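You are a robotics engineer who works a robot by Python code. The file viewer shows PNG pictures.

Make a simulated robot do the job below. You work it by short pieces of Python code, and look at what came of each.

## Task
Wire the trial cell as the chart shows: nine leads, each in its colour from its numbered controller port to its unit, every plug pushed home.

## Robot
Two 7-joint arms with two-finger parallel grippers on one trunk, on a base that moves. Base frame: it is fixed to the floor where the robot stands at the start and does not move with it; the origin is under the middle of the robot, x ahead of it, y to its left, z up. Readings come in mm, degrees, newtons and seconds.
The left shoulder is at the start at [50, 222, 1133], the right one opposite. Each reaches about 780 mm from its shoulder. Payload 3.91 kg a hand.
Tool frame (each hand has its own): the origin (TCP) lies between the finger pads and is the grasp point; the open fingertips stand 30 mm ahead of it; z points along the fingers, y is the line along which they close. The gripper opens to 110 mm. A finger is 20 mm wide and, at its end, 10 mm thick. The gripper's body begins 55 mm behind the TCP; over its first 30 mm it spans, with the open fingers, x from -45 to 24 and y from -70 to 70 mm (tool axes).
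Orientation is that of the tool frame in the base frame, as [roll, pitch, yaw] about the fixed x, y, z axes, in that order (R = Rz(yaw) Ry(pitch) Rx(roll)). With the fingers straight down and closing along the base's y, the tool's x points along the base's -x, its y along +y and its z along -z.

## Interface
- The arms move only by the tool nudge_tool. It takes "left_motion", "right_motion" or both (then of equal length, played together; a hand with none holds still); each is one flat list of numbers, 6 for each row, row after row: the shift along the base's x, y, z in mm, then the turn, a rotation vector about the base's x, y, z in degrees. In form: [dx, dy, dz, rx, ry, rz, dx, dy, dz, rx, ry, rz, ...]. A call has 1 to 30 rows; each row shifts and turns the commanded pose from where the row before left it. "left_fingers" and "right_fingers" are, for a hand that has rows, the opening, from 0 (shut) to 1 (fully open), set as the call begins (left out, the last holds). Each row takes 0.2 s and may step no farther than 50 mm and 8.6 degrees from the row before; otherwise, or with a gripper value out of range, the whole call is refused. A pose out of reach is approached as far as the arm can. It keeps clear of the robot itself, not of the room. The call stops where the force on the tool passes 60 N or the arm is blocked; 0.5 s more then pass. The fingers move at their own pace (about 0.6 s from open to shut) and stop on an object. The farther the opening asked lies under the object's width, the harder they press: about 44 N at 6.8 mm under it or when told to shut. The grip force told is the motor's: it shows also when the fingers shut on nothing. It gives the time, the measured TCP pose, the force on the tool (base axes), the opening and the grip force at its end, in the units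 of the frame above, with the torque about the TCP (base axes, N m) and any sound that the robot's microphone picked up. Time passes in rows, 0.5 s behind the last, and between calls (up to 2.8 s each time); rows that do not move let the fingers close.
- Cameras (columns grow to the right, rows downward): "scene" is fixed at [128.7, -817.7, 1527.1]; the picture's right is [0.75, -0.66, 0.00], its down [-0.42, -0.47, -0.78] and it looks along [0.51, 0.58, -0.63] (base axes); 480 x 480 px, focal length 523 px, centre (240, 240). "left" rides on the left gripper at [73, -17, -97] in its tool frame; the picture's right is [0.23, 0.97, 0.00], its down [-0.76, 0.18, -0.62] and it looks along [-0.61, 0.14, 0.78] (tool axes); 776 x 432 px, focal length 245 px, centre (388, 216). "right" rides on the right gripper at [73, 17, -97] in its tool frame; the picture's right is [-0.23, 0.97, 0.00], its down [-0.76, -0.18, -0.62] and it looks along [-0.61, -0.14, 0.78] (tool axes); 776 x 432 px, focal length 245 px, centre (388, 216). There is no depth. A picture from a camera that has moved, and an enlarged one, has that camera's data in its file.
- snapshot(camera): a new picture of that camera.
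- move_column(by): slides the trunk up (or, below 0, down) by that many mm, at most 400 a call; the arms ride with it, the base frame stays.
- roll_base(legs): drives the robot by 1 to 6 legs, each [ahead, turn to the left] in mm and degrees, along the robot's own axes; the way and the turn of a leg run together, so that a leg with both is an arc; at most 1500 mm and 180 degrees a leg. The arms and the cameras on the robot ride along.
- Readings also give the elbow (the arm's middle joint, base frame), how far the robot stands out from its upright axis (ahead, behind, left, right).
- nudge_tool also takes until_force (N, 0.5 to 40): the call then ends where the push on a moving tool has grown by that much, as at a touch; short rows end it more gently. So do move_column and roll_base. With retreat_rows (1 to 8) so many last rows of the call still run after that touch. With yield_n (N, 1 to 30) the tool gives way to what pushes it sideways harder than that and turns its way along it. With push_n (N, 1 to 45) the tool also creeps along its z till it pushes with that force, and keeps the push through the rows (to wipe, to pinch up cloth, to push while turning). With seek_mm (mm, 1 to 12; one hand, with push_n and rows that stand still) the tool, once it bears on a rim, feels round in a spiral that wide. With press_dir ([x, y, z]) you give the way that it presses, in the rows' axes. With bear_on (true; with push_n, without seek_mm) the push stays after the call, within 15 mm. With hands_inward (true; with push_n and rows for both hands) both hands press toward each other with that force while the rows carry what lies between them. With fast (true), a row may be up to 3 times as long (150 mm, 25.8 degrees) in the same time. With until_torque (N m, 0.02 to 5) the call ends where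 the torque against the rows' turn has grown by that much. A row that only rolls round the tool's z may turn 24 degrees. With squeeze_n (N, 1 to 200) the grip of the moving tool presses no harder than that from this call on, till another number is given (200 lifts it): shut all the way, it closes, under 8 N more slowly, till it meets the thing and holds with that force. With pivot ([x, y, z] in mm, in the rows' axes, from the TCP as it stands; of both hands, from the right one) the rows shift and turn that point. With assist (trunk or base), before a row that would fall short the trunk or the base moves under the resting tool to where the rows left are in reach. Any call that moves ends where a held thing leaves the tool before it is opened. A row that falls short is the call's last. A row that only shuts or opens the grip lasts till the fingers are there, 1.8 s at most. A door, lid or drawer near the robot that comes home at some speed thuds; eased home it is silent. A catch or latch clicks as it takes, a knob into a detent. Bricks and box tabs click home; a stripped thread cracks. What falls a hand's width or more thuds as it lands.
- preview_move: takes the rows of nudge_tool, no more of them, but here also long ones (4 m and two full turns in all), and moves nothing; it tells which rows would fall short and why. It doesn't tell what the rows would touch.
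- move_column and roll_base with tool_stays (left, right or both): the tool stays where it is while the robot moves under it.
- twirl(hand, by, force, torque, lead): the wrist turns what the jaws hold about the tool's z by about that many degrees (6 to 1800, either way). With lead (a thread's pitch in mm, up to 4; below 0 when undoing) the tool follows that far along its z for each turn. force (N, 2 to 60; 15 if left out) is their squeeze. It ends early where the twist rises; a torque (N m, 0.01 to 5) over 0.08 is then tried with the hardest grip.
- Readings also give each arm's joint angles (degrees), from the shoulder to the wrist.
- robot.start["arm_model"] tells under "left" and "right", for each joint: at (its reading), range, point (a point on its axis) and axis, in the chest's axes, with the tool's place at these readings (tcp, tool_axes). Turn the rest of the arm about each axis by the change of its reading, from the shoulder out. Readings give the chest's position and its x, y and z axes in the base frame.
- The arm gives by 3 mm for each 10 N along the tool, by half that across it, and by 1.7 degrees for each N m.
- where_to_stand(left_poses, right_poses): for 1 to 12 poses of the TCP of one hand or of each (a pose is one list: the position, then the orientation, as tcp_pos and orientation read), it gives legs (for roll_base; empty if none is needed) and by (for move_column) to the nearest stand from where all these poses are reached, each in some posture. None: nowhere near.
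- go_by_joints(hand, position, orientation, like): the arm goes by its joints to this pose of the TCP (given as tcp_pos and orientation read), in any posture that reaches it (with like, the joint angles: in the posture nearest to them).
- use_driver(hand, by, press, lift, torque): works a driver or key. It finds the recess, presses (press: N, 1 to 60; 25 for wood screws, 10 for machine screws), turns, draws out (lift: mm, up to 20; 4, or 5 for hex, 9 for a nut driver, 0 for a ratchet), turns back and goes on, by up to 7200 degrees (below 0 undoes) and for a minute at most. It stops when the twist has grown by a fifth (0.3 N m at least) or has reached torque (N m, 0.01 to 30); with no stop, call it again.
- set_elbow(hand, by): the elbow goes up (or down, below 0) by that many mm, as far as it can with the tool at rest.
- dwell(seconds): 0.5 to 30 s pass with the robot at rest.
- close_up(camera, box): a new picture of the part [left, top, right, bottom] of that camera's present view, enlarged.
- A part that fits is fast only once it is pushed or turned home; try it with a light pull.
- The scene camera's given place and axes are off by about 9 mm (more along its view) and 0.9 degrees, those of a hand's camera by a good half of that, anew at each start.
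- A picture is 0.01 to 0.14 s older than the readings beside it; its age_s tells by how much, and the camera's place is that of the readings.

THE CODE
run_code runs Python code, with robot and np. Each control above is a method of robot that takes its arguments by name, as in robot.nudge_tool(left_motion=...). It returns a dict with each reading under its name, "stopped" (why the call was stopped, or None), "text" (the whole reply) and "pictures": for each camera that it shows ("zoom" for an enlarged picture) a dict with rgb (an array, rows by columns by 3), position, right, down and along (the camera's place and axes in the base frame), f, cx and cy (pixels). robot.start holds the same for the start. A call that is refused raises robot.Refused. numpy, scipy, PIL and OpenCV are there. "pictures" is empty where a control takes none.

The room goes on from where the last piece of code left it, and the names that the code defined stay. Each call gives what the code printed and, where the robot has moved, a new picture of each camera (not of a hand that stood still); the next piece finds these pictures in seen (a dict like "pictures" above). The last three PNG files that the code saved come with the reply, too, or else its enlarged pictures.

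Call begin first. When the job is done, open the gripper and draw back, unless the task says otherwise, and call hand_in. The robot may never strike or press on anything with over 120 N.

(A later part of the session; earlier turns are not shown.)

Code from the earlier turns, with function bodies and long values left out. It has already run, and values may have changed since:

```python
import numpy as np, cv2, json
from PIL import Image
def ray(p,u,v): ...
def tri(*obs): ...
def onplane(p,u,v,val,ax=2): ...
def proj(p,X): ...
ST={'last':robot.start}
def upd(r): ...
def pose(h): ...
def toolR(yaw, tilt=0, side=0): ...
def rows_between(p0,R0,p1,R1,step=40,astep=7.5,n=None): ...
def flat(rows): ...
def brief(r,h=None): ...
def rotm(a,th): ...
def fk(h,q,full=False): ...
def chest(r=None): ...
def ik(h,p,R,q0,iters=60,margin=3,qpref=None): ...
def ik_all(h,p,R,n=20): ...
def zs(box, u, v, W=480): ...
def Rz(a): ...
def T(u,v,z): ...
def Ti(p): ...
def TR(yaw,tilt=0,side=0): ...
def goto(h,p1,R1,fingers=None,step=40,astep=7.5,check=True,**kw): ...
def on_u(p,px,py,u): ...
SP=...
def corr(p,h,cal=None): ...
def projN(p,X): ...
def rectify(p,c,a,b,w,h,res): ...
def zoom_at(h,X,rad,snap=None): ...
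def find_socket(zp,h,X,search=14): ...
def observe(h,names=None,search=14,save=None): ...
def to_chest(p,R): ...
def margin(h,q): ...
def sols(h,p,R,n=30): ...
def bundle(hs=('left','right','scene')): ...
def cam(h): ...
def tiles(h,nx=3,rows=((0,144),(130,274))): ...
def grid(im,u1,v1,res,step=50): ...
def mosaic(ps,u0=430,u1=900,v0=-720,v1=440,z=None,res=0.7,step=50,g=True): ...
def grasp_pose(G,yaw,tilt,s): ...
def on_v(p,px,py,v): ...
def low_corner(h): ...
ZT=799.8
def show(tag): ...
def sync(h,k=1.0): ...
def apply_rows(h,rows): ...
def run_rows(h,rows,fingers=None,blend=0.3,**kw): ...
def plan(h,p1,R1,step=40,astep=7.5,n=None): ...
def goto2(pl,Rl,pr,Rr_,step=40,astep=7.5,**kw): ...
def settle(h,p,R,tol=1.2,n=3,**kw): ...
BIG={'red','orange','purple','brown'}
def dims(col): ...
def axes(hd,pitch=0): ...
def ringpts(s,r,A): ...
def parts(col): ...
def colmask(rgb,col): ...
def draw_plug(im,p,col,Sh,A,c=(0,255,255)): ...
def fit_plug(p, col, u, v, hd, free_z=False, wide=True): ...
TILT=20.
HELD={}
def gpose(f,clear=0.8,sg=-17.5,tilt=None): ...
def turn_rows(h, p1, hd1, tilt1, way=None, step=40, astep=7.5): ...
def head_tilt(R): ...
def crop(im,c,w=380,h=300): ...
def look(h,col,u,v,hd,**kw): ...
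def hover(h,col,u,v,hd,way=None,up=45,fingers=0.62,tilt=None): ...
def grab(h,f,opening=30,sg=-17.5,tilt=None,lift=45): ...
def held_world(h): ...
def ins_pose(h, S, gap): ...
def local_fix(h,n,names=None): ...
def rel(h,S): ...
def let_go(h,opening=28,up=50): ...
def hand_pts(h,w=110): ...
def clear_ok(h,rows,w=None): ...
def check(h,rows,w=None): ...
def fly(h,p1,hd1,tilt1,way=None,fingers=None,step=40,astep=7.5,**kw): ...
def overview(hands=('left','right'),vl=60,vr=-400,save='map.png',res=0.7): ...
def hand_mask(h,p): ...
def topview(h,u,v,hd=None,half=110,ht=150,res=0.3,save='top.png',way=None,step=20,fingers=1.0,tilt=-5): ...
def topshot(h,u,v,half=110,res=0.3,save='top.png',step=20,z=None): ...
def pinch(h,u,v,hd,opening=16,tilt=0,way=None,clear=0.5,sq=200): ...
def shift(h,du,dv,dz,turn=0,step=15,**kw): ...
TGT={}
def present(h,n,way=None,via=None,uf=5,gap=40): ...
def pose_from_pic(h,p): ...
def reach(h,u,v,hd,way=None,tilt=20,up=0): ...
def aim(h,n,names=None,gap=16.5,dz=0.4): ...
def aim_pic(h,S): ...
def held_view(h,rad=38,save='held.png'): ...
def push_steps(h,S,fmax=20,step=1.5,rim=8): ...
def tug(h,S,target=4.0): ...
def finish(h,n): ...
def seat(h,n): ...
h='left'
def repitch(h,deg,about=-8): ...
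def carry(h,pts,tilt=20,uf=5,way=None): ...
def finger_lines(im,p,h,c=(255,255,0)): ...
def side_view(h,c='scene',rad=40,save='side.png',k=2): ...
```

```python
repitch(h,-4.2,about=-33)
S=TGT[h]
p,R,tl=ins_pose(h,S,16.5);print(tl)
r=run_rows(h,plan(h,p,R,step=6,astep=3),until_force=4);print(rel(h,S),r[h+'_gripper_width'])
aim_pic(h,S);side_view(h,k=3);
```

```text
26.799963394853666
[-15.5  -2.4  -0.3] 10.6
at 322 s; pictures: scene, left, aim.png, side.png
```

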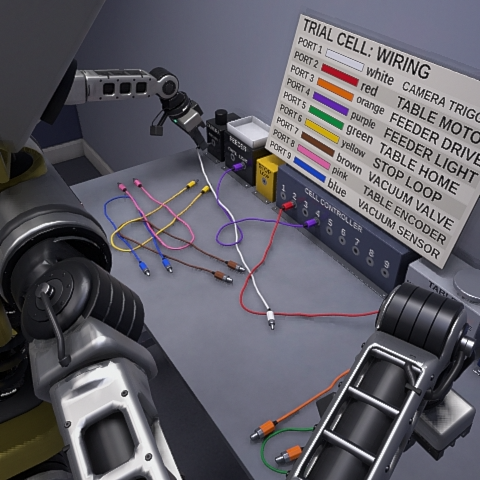

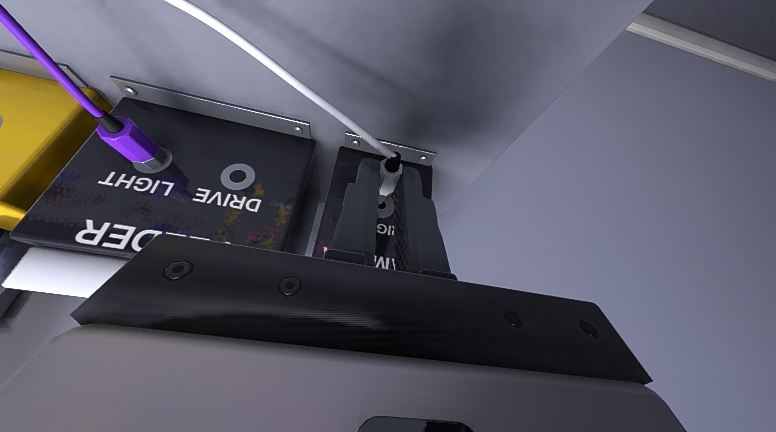

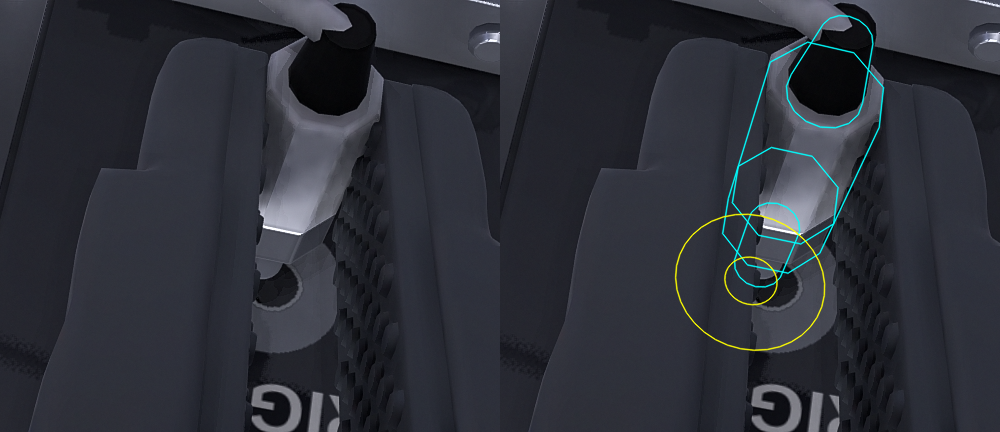

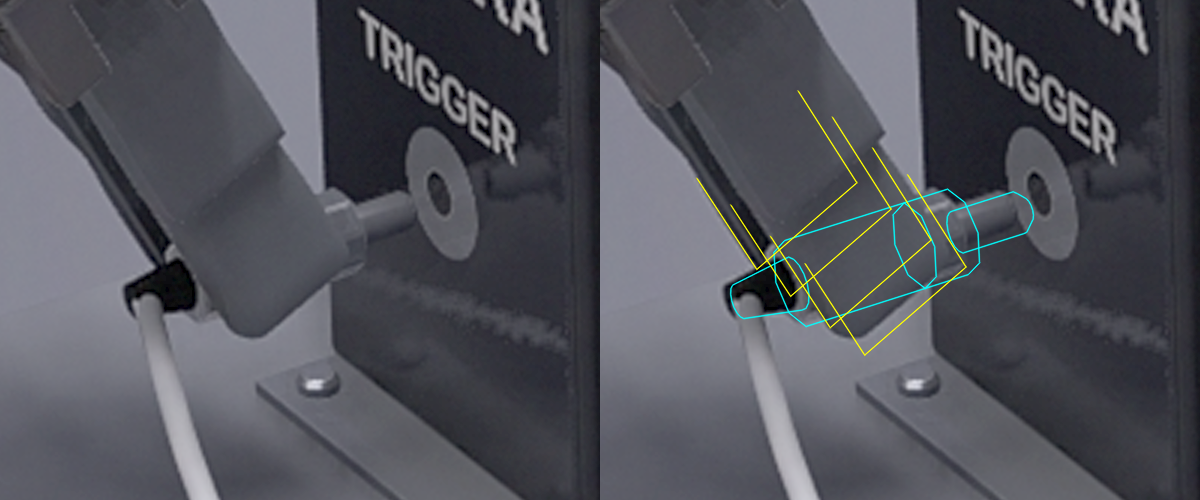

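```python
shift(h,0,1.8,0.3,blend=0)
TGT[h]=S=S+T(0,0.8,0)
ok=seat(h,'cam')
```

```text
0 [-14.1   0.9  -0.4] F [-0.3  0.4 -0. ] tilt 27.0
  1 [-12.9   2.   -0.2] F [ 0.1 -0.   0. ] tilt 27.0
  2 [-12.2   1.6   0.9] F [ 0.  -0.1 -0.2] tilt 27.0
  3 [-9.3  2.2  0.1] F [-0.2 -0.  -0.1] tilt 27.0
  4 [-8.1  1.   0.6] F [-0.5  0.3 -0.4] tilt 26.9
  5 [-6.8  1.3 -0.1] F [-1.7 -0.3 -0.4] tilt 26.8
  6 [-7.4  0.4  1.1] F [-2.4 -0.8 -0.2] tilt 26.8
  7 [-6.8  0.4 -0.9] F [-3.9 -0.4  0.2] tilt 26.7
  8 [-4.8  1.  -0.1] F [-4.  -0.6 -0.1] tilt 26.8
  9 [-4.2  0.6  1. ] F [-5.4 -1.4  0.2] tilt 26.7
  10 [-2.3  1.6 -0.3] F [-7.8 -0.9  1.2] tilt 26.4
  11 [-1.5  0.3  0.9] F [-9.2 -0.9  0.9] tilt 26.3
  12 [-1.   0.2  0.9] F [-10.9  -0.5   1.4] tilt 26.1
  >> ['heard: snap']
  13 [ 0.4  0.5 -0.7] F [-9.2 -0.9  0.8] tilt 26.4
  tug [ 0.4  0.5 -0.7] [ 0.4  0.6 -0.8] F [ 4.   3.2 -1.2] True
{'motor': 'red', 'light': 'purple', 'p4': 'purple', 'p2': 'red', 'cam': 'white'}
at 339 s; pictures: scene, left, seat.png
```

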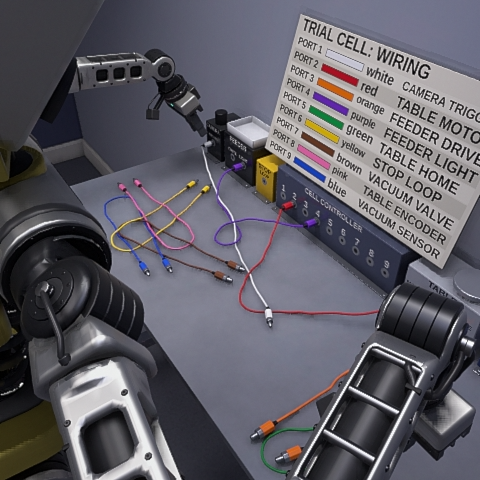

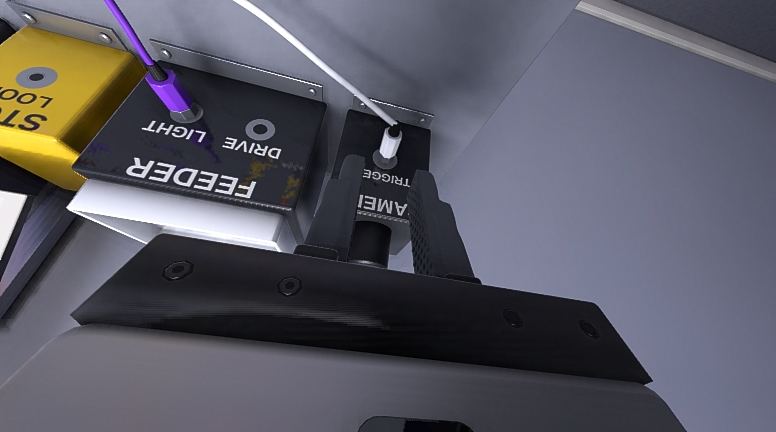

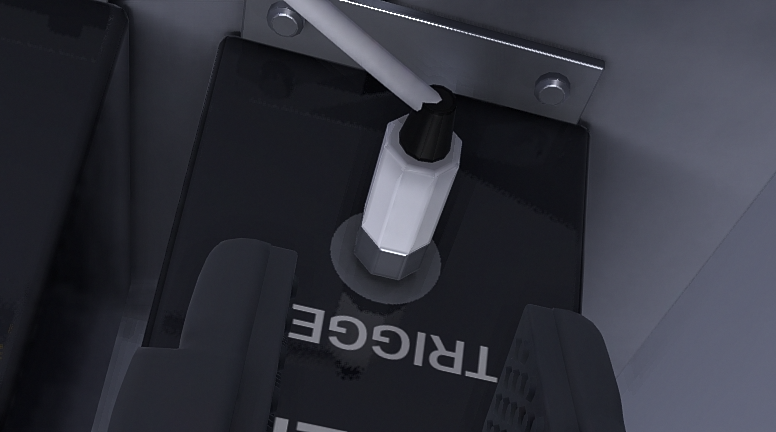

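```python
shift(h,-60,0,20);overview(vl=-60,vr=-460)
```

```text
at 345 s; pictures: scene, right, left, map.png
```

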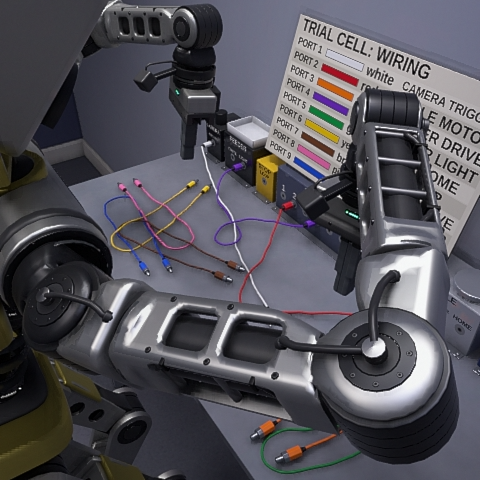

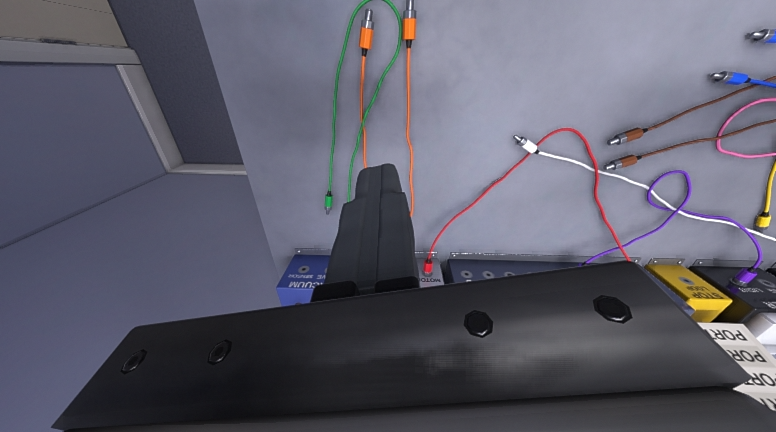

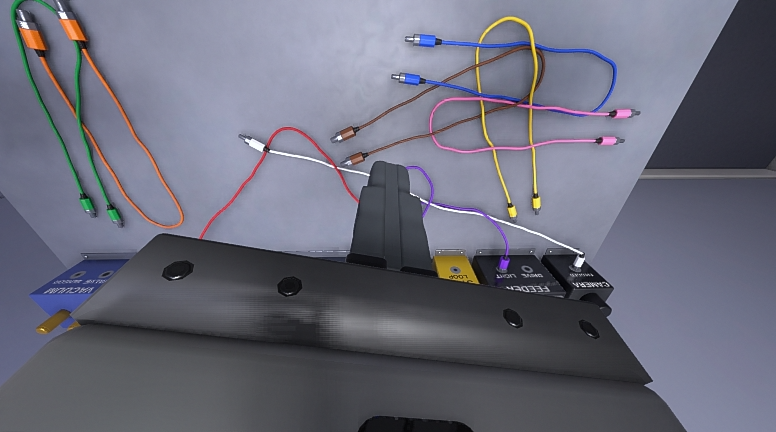

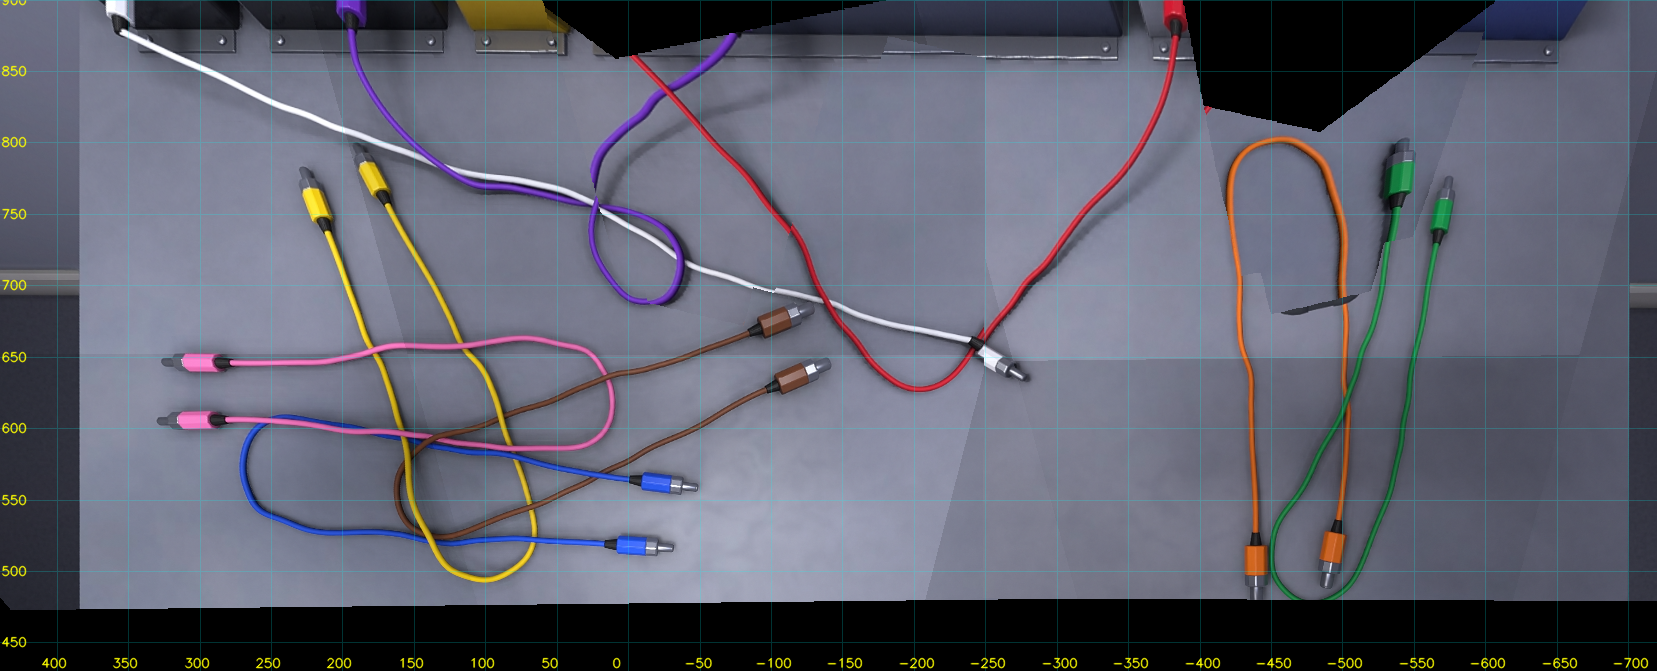

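```python
def grab(h,f,opening=30,sg=-17.5,tilt=None,lift=45,clear=0.4):
    tilt=(TILT if f['col'] in BIG else 17.5) if tilt is None else tilt
    p,R=gpose(f,clear=clear,sg=sg,tilt=tilt);col=f['col']
    r=goto(h,p+[0,0,22],R,fingers=opening/110);settle(h,p+[0,0,22],R,tol=1.5,n=2)
    r=run_rows(h,plan(h,p+[0,0,3],R,step=6),until_force=3)
    if r['stopped']: print('blocked at',low_corner(h)-ZT);return None
    e=pose(h)[0]-(p+[0,0,3]);print('err above',Ti(e))
    if np.linalg.norm(e[:2])>1.8: run_rows(h,[list(-0.5*e*[1,1,0])+[0,0,0]])
    # feel the bench
    r=run_rows(h,[[0,0,-0.7,0,0,0]]*(9 if col not in BIG else 4),until_force=2.2,blend=0)
    d=low_corner(h)-ZT;print('corner above table',round(d,1),'err',Ti(pose(h)[0]-p),'Fz',r[h+'_force'][2])
    if d>2.5: print('too high');return None
    r=run_rows(h,[[0]*6]*2,fingers=0,squeeze_n=12,blend=0)
    r=run_rows(h,[[0]*6]*2,fingers=0,squeeze_n=200,blend=0)
    pt,Rt=pose(h);pt=0.5*pt+0.5*(p if col in BIG else p-[0,0,clear]);Sh=Rt.T@(f['Sh']-pt);Sh[1]=0;a=Rt.T@f['A'][:,0];a[1]=0;a/=np.linalg.norm(a)
    y=np.array([0,1.,0]);HELD[h]=dict(col=col,Sh=Sh,A=np.c_[a,y,np.cross(a,y)])
    print('width',r[h+'_gripper_width'],'grip',r[h+'_finger_force'],'F',r[h+'_force'],'Sh in tool',Sh)
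    if lift: r=run_rows(h,[[0,0,lift/5,0,0,0]]*5,until_force=8);print('lifted: width',r[h+'_gripper_width'],'F',r[h+'_force'])
    return r
r=fly('right',T(560,-620,1000),0,10)
h='left'
r=fly(h,T(640,-200,1000),-90,10)
f=hover(h,'white',649,-253,-123,up=40)
if grab(h,f,sg=-17,lift=50):
    held_view(h)
    if carry(h,[(720,-180,85,-70),(790,-50,90,-10)],tilt=18) and present(h,'p1'): aim(h,'p1');side_view(h,k=3)
```

```text
plug white [ 650.2 -255.8 -120.3]
err above [-0.8  0.1 -0. ]
STOP stopped in row 7 (left hand): the force on the tool changed by as much as was asked; the commanded pose now lies on the row's line, as far along as the tool got
corner above table 0.6 err [-0.4 -0.   0.2] Fz 0.1
width 10.9 grip 44.3 F [-0.2, 0.1, -1.0] Sh in tool [-15.9   0.   31.4]
lifted: width 10.5 F [-0.3, 0.5, -0.5]
(720, -180, 85, -70) F [1.  0.8 0.4] w 10.5 q7 1.1
(790, -50, 90, -10) F [-0.5 -0.3 -0.6] w 10.5 q7 50.2
F [0.1 0.1 0.5] w 10.5 q [81.2, 36.9, -92.2, 84.9, 70.0, -71.0, 51.7]
left {'stop': ([-1.1, -0.3], np.float64(7.0)), 'p3': ([-0.0, -0.4], np.float64(9.8))}
local fix [ 0.7 -0.5 -0.8]
rel [-17.2  -0.6   0.7]
at 375 s; pictures: scene, right, left, held.png, aim.png, side.png
```

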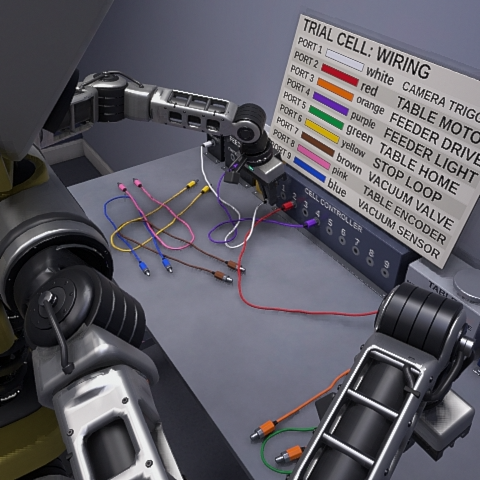

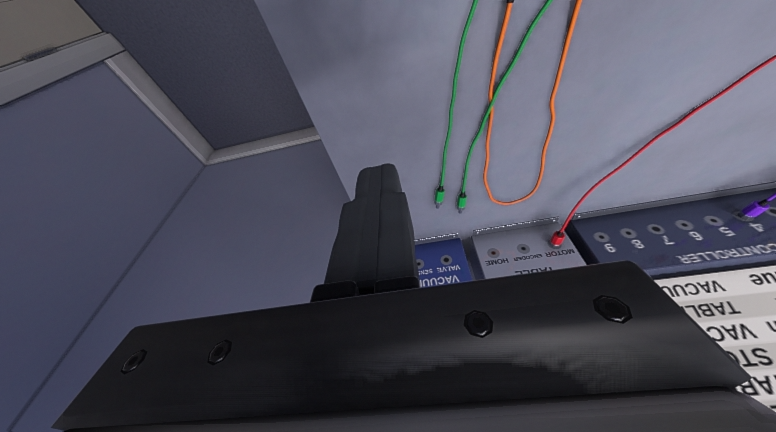

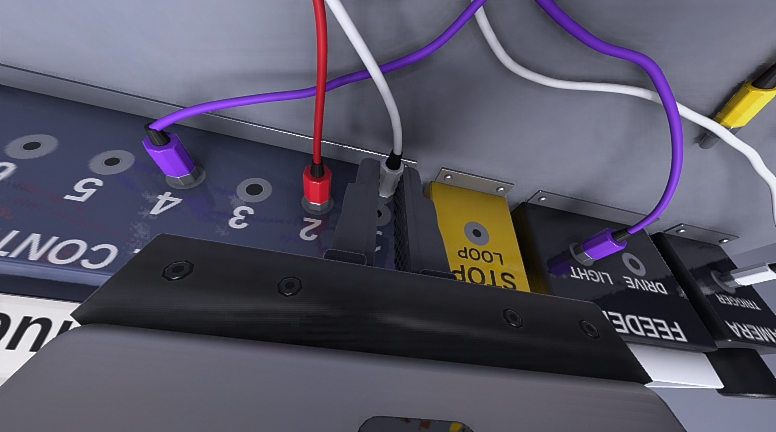

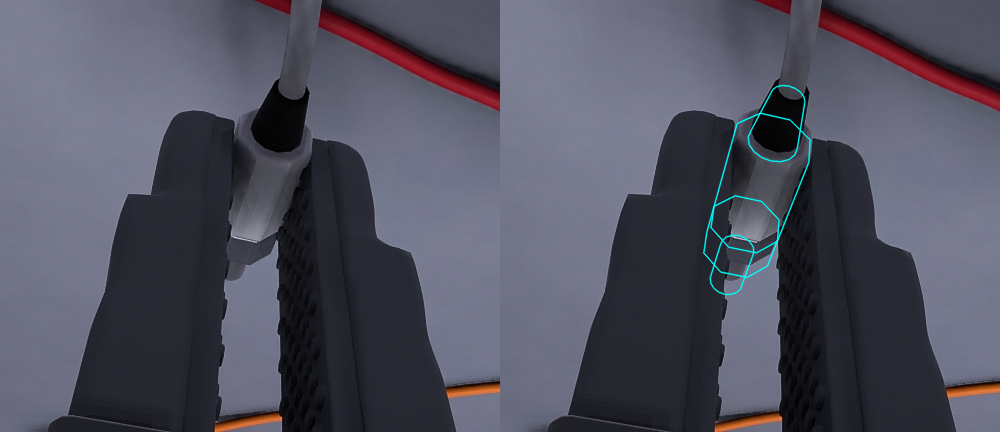

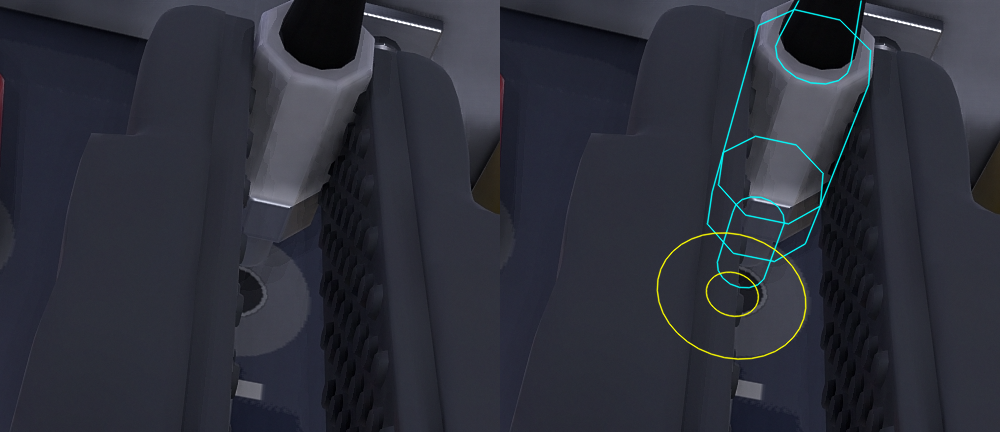

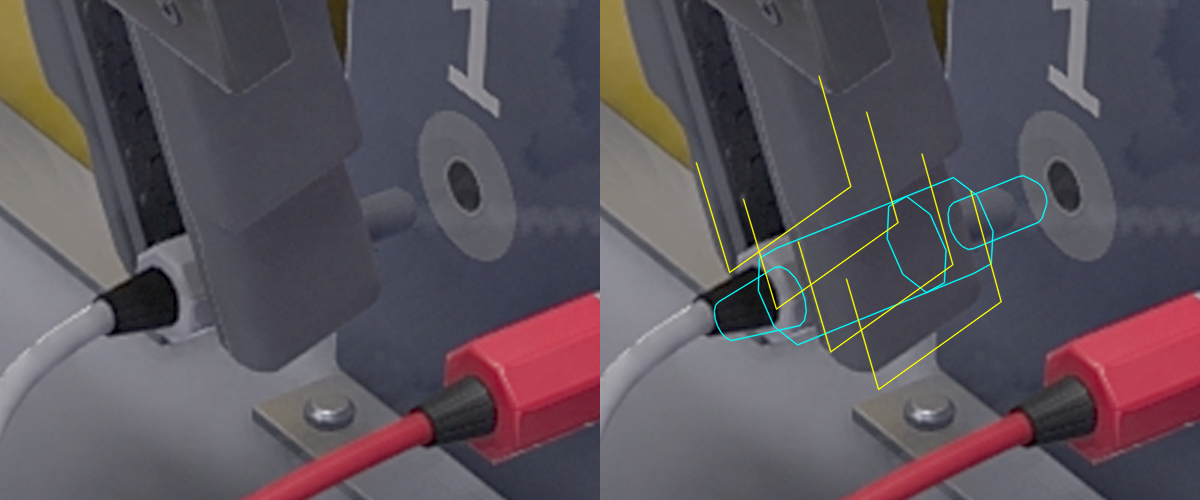

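```python
HELD[h]['Sh']=HELD[h]['Sh']-HELD[h]['A'][:,0]*1.3
shift(h,0,0,0.4,blend=0)
ok=seat(h,'p1')
if ok: shift(h,-60,0,20);overview(vl=0,vr=-460)
```

```text
0 [-17.4   0.4   0.2] F [ 0.3 -0.3  0.2] tilt 17.1
  1 [-16.2   0.6   0.7] F [-0.2  0.  -0.5] tilt 17.1
  2 [-13.4   0.5   1.5] F [-0.3  0.5 -0. ] tilt 17.1
  3 [-12.8  -0.    1.4] F [ 0.4 -0.1  0.3] tilt 17.1
  4 [-11.9   0.2   1. ] F [ 0.   0.  -0.3] tilt 17.1
  5 [-9.8  0.9  0.5] F [-0.3  0.4  0.1] tilt 17.1
  6 [-8.   0.9  0.6] F [-0.5  0.1 -0.8] tilt 17.0
  7 [-7.9  0.6  0.9] F [-1.7 -0.6 -0.3] tilt 17.0
  8 [-5.9 -0.1 -0.1] F [-3.2 -0.5 -0. ] tilt 16.8
  9 [-5.7 -0.2  0. ] F [-3.5 -0.3  0.5] tilt 16.8
  10 [-3.9 -0.3 -0.1] F [-2.8 -0.4 -0.1] tilt 16.8
  11 [-3.9  0.1  1.2] F [-5.  -0.9 -0.9] tilt 16.5
  12 [-3.1  0.  -0. ] F [-7.6  0.2 -0.6] tilt 16.4
  13 [-2.3  1.6  0.2] F [-10.3   0.1  -0.4] tilt 16.3
  14 [1.  0.  0.2] F [-9.6  0.8  0.7] tilt 16.6
  >> ['heard: snap']
  15 [0.2 0.6 0. ] F [-9.5  1.4  0.8] tilt 16.6
  tug [0.2 0.6 0. ] [ 0.2  0.7 -0. ] F [ 4.5  0.5 -2.1] True
{'motor': 'red', 'light': 'purple', 'p4': 'purple', 'p2': 'red', 'cam': 'white', 'p1': 'white'}
at 398 s; pictures: scene, right, left, seat.png, map.png
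```

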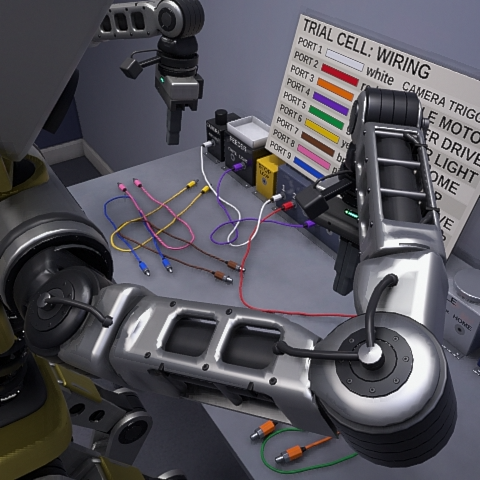

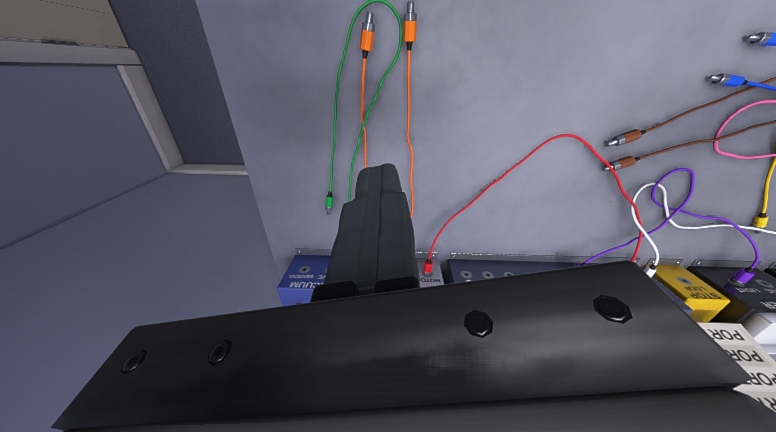

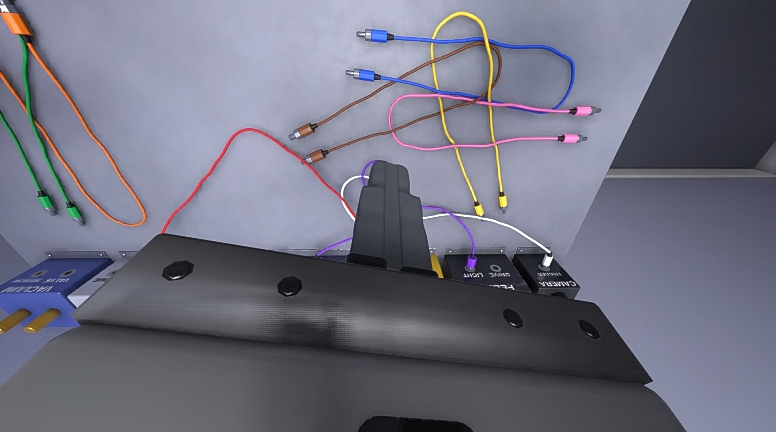

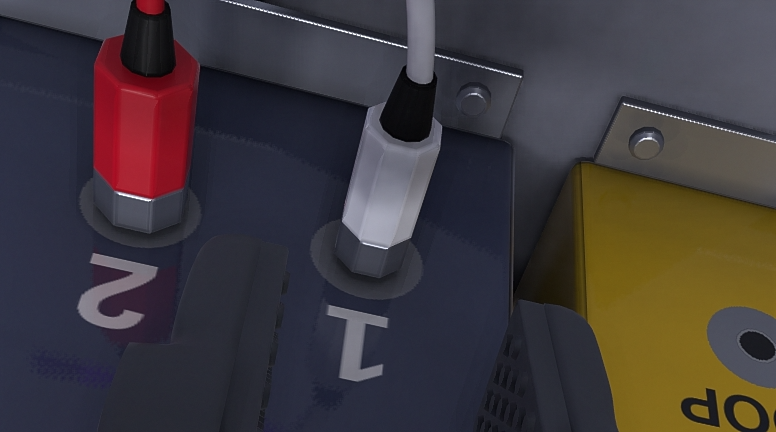

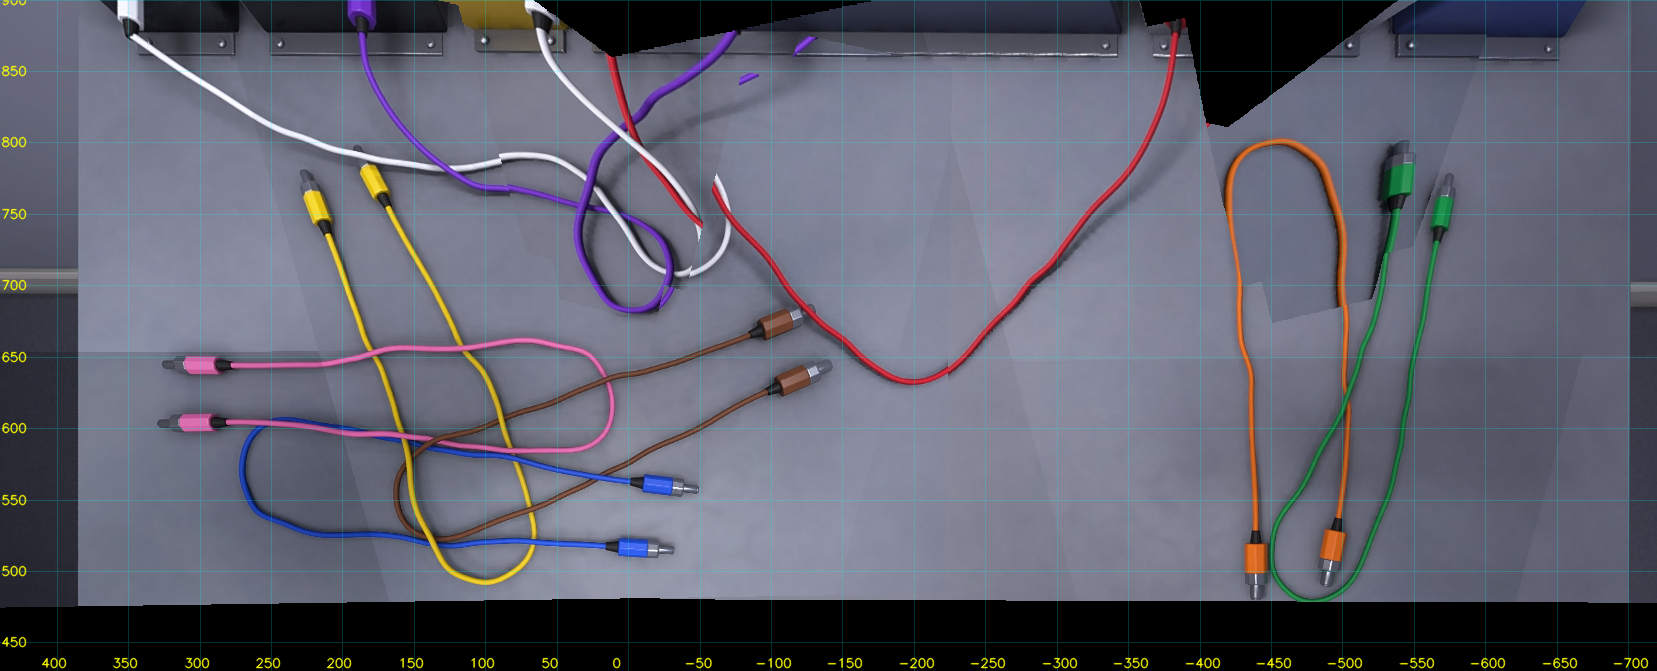

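```python
h='right'
r=fly('left',T(620,120,1050),0,10)
zp,sn=topview(h,545,-490,half=85,ht=130,res=0.22,step=10)
```

```text
at 401 s; pictures: scene, right, left, top.png
```

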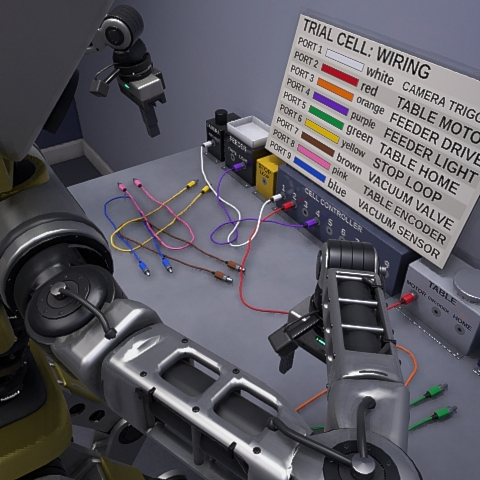

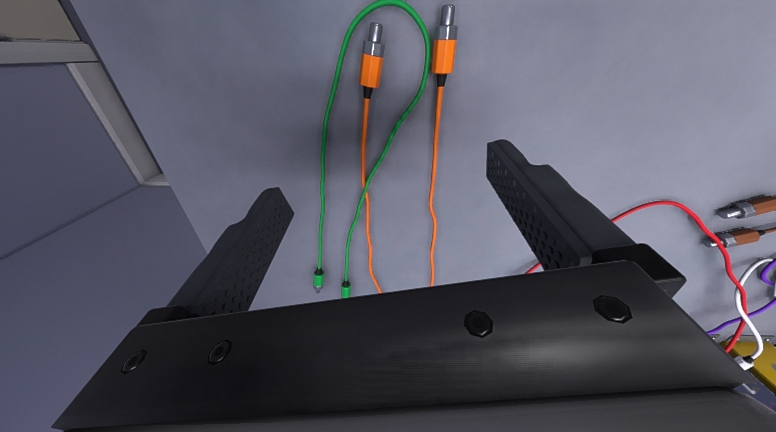

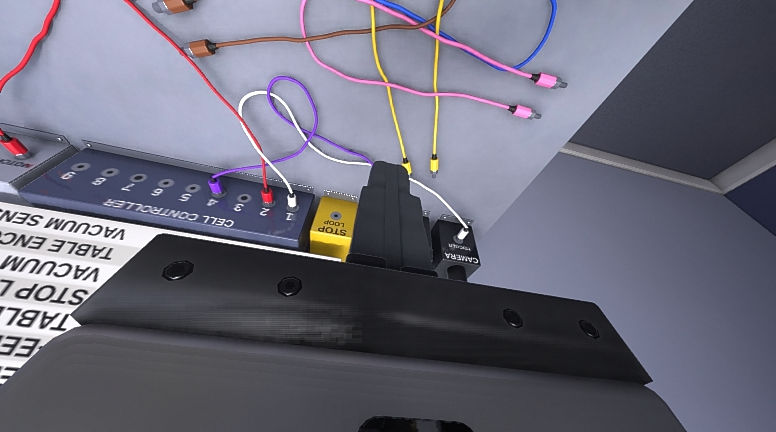

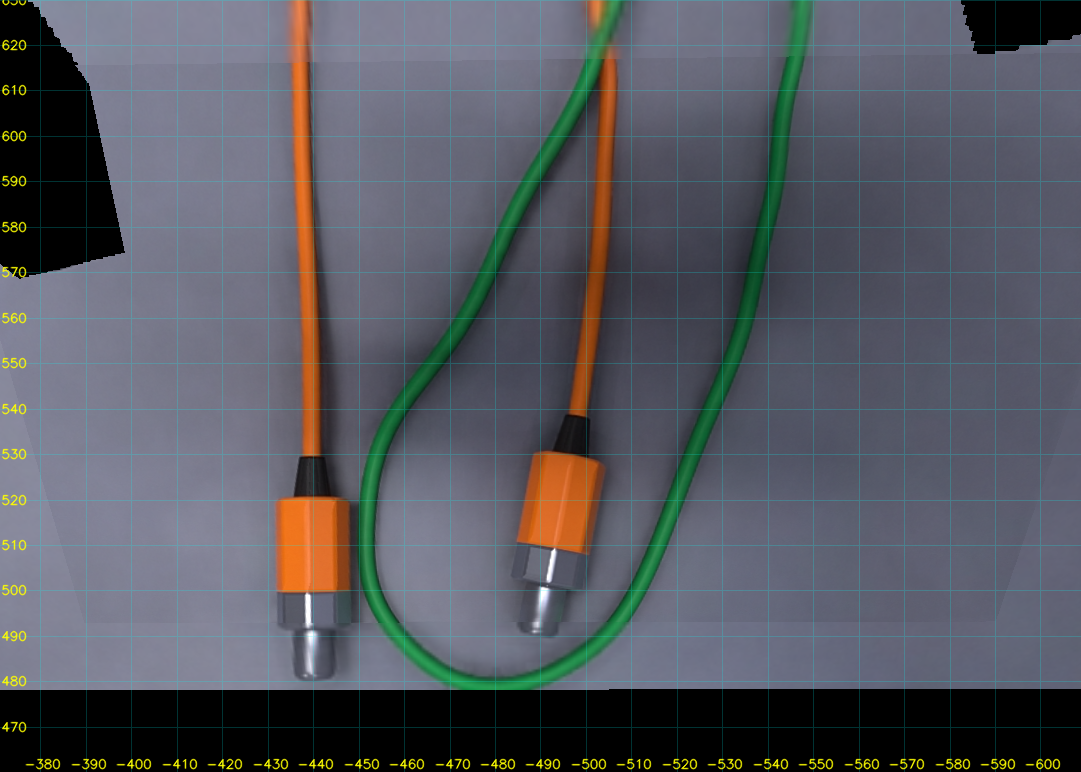

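```python
r=pinch(h,550,-467,-38,sq=15)
if r and 2<r[h+'_gripper_width']<5:
    r=shift(h,8,0,85,until_force=4);r=shift(h,8,-55,0,until_force=4);brief(r,h)
    z=robot.close_up(camera='scene',box=[200,330,480,480])
```

```text
STOP stopped in row 2 (right hand): the force on the tool changed by as much as was asked; the commanded pose now lies on the row's line, as far along as the tool got
corner above table -0.1 err [ 0.8  1.6 -0.5]
width 3.1 grip 17.5 F [0.1, 0.1, -0.2]
  right p [498.1, -586.7, 915.8] o [-179.9, -0.4, 134.9] F [0.2, 0.8, 0.3] w 3.1 g 17.9 q [98.3, 86.0, -106.1, 128.5, 85.9, -83.8, 80.5]
at 415 s; pictures: scene, right, 834_zoom.png
```

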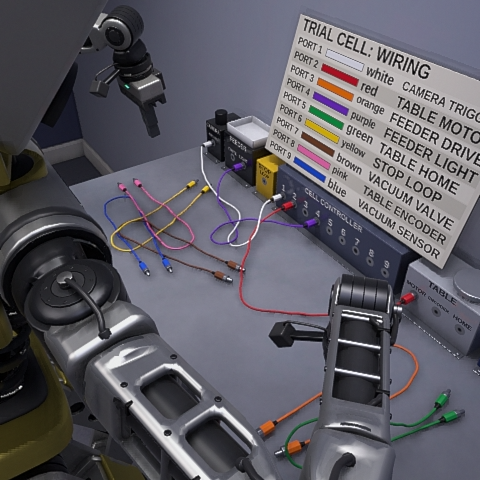

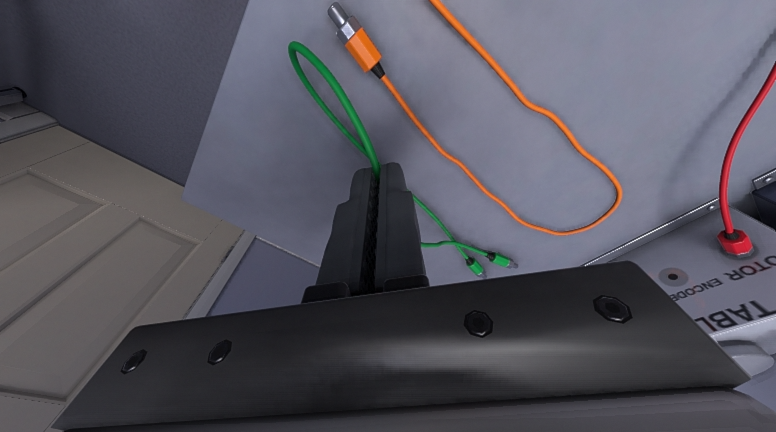

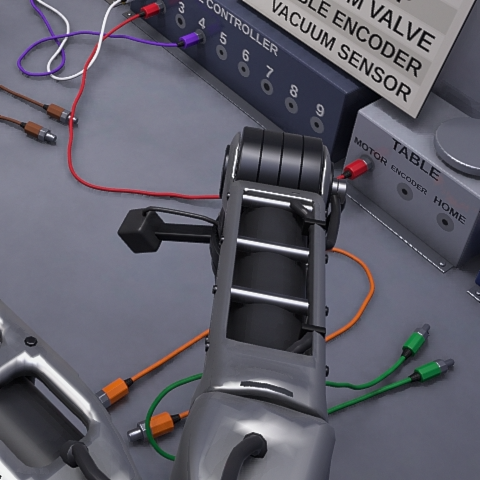

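```python
r=shift(h,0,-60,-10,turn=25,until_force=4);r=shift(h,0,0,-70,until_force=3);brief(r,h);print(low_corner(h)-ZT)
r=run_rows(h,[[0]*6]*2,fingers=16/110,squeeze_n=200);r=shift(h,0,0,80)
overview(hands=('right',),vr=-380)
```

```text
right p [489.6, -647.0, 834.6] o [-180.0, -0.2, 159.9] F [-0.1, -0.4, 0.7] w 3.1 g 18.0 q [87.1, 89.0, -110.9, 117.9, 78.5, -69.2, 43.9]
4.765276256114134
at 429 s; pictures: scene, right, map.png
```

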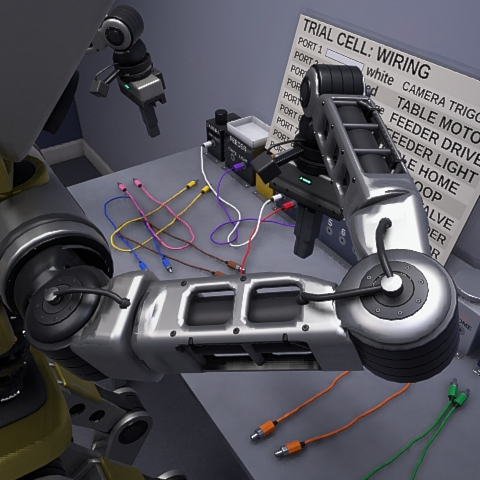

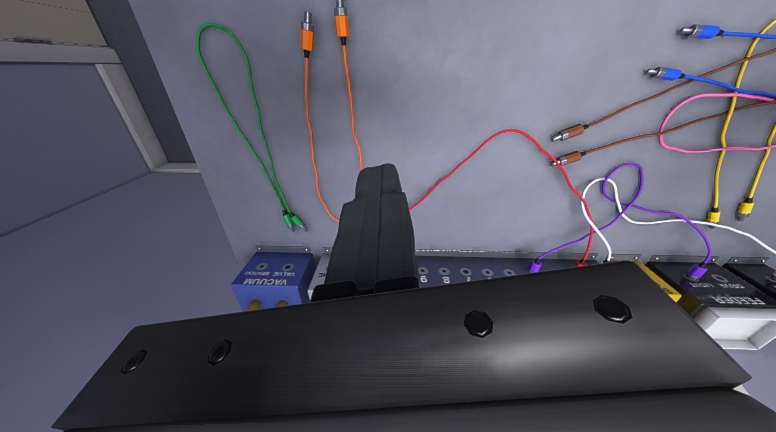

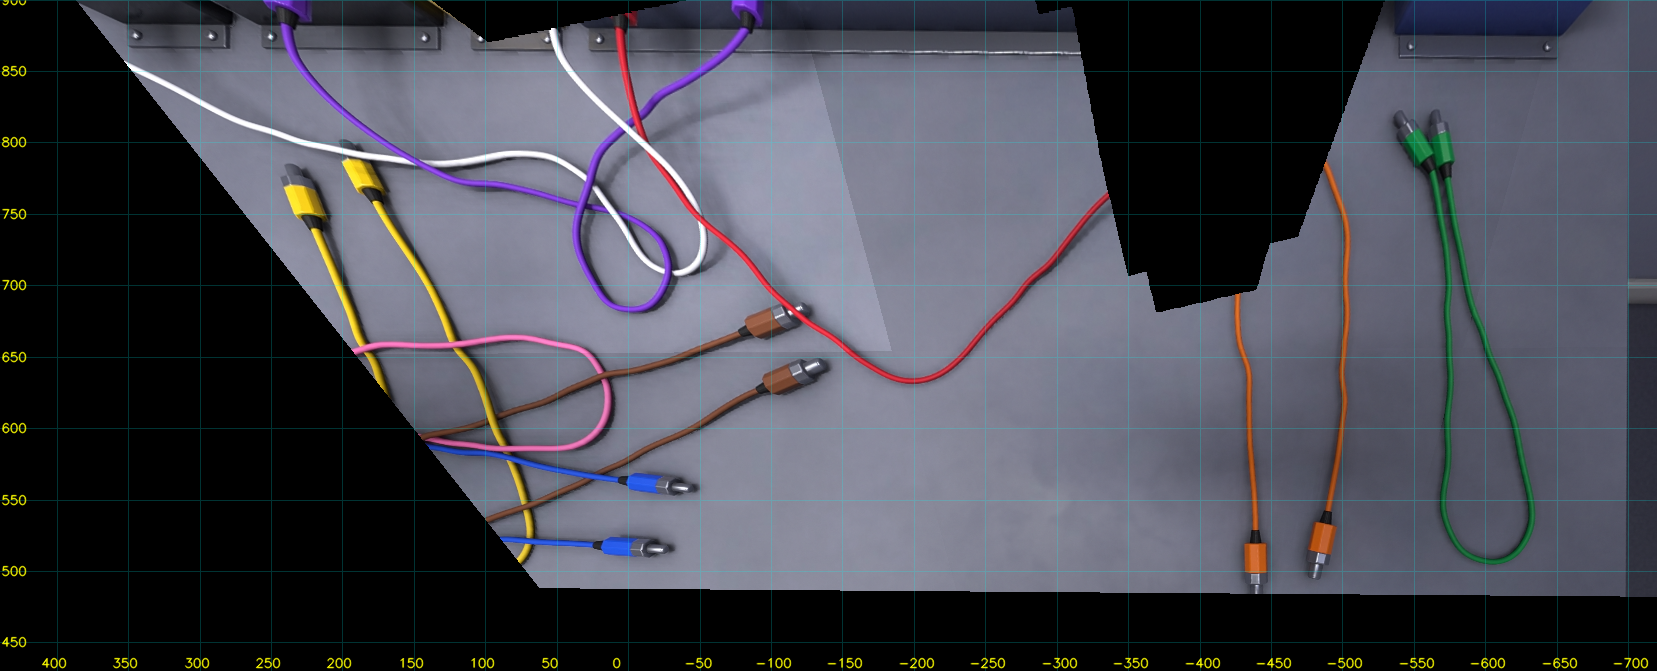

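```python
def put_down(h,u,v,hd,way=None,up=35,opening=30):
    H=HELD[h];a=H['A'][:,0];tilt=np.degrees(np.arctan2(a[2],-a[0]));R=TR(hd,tilt);w=dims(H['col'])[0]
    p=T(u,v,ZT+w/2)+axes(hd)[:,0]*17.75-R@H['Sh']
    r=fly(h,p+[0,0,up],hd,tilt,way=way,step=20,astep=6,until_force=5)
    if r['stopped']: brief(r,h);return False
    r=run_rows(h,plan(h,p+[0,0,5],R,step=8),until_force=3)
    if not r['stopped']: r=run_rows(h,[[0,0,-1,0,0,0]]*7,until_force=2.2)
    print('set down: corner',round(low_corner(h)-ZT,1),'F',r[h+'_force'])
    r=run_rows(h,[[0]*6]*3,fingers=opening/110);r=run_rows(h,[[0,0,12,0,0,0]]*4);HELD.pop(h);return True
reach('left',570,-230,60)
h='right'
f=hover(h,'orange',508,-439,180,way=+1,tilt=10)
if grab(h,f,tilt=10,lift=50):
    put_down(h,570,-240,60,way=-1)
    topshot(h,590,-280,half=110)
```

```text
left (570, -230, 60) every row is in reach clear -231.3
    [  66.8   -5.6  -94.1   96.1 -119.4  109.8  -18.7] [ 577.    -9.  1014.5] 5
    [  80.9   -8.  -105.7   96.    74.7  -96.3  167. ] [ 594.5  -21.  1080.1] 5
plug orange [ 512.4 -439.9  181.3]
err above [-0.4  1.5 -0.4]
corner above table -0.8 err [ 0.   0.1 -1.2] Fz 0.4
width 14.4 grip 40.0 F [0.5, 0.4, 0.2] Sh in tool [-17.5   0.   27. ]
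lifted: width 14.4 F [-0.1, 0.0, 0.6]
STOP stopped in row 7 (right hand): the force on the tool changed by as much as was asked; the commanded pose now lies on the row's line, as far along as the tool got
set down: corner -0.6 F [-0.5, 0.3, 0.5]
at 457 s; pictures: scene, right, look.png, top.png
```

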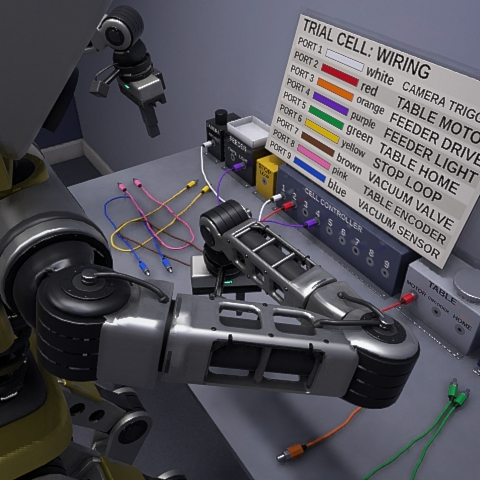

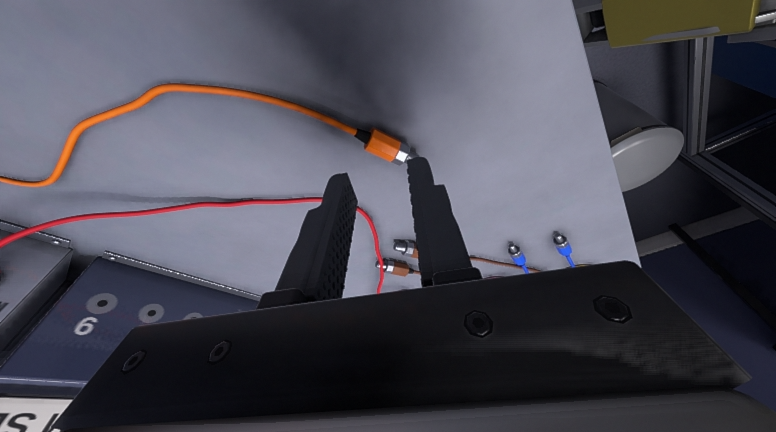

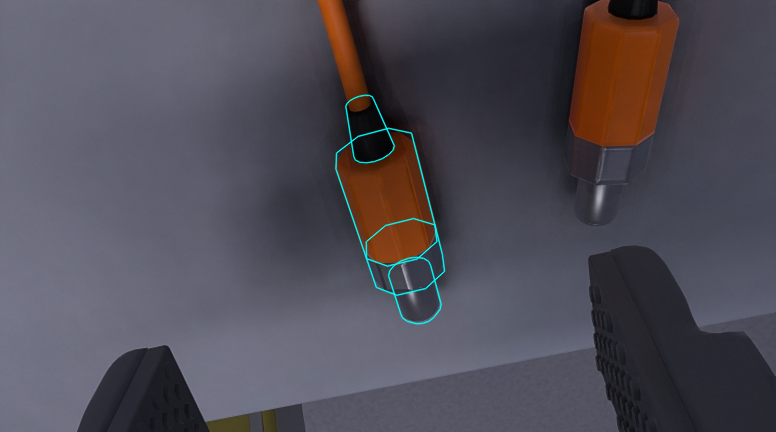

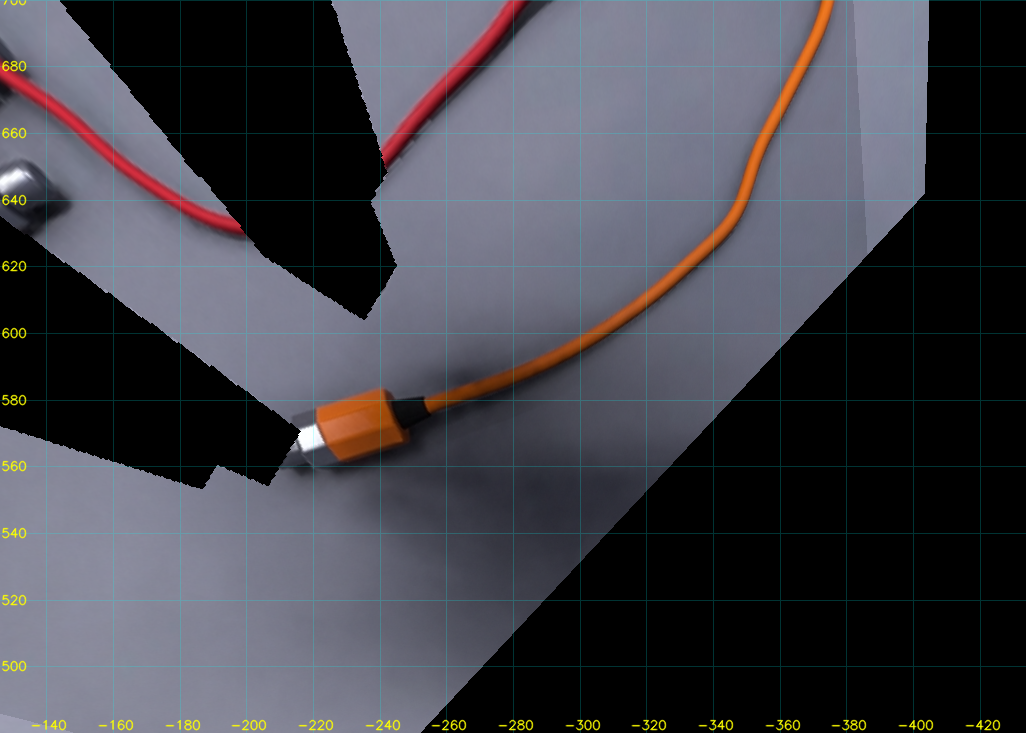

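```python
r=shift('right',0,0,60);r=fly('right',T(580,-620,1020),0,10,way=-1)
reach('left',572,-238,106)
reach('left',572,-238,106,up=45)
reach('left',572,-238,106,way=-1)
```

```text
left (572, -238, 106) left hand would fall short: row 8, 9 (row 8: the arm would meet the robot's body; short by 18.0 mm and 5.0 degrees; another posture of the arm reaches the last pose; with assist the robot looks for a place from which the rows are in reach) clear -214.2
    [  82.1   -9.7 -104.8   82.5  -89.4   94.6   19.5] [ 592.6  -30.1 1083.7] 13
    [  89.4  -12.  -112.3   82.5  -80.8   86.8   18.9] [ 593.   -41.3 1117.9] 11
left (572, -238, 106) left hand would fall short: row 8, 9 (row 8: the arm would meet the robot's body; short by 5.0 mm and 1.0 degrees; another posture of the arm reaches the last pose; with assist the robot looks for a place from which the rows are in reach) clear -216.7
    [  75.6   -7.7  -89.9   85.4   82.5 -109.7 -159.6] [ 589.1  -20.8 1056.2] 5
left (572, -238, 106) every row is in reach clear -156.7
    [ 76.8  -8.5 -99.3  82.5 -95.6 100.1  19.3] [ 588.8  -24.7 1058.9] 14
    [  72.5   -8.   -95.    82.5   79.4 -104.4 -161.3] [ 583.9  -22.2 1039.3] 11
at 461 s; pictures: scene, right
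```

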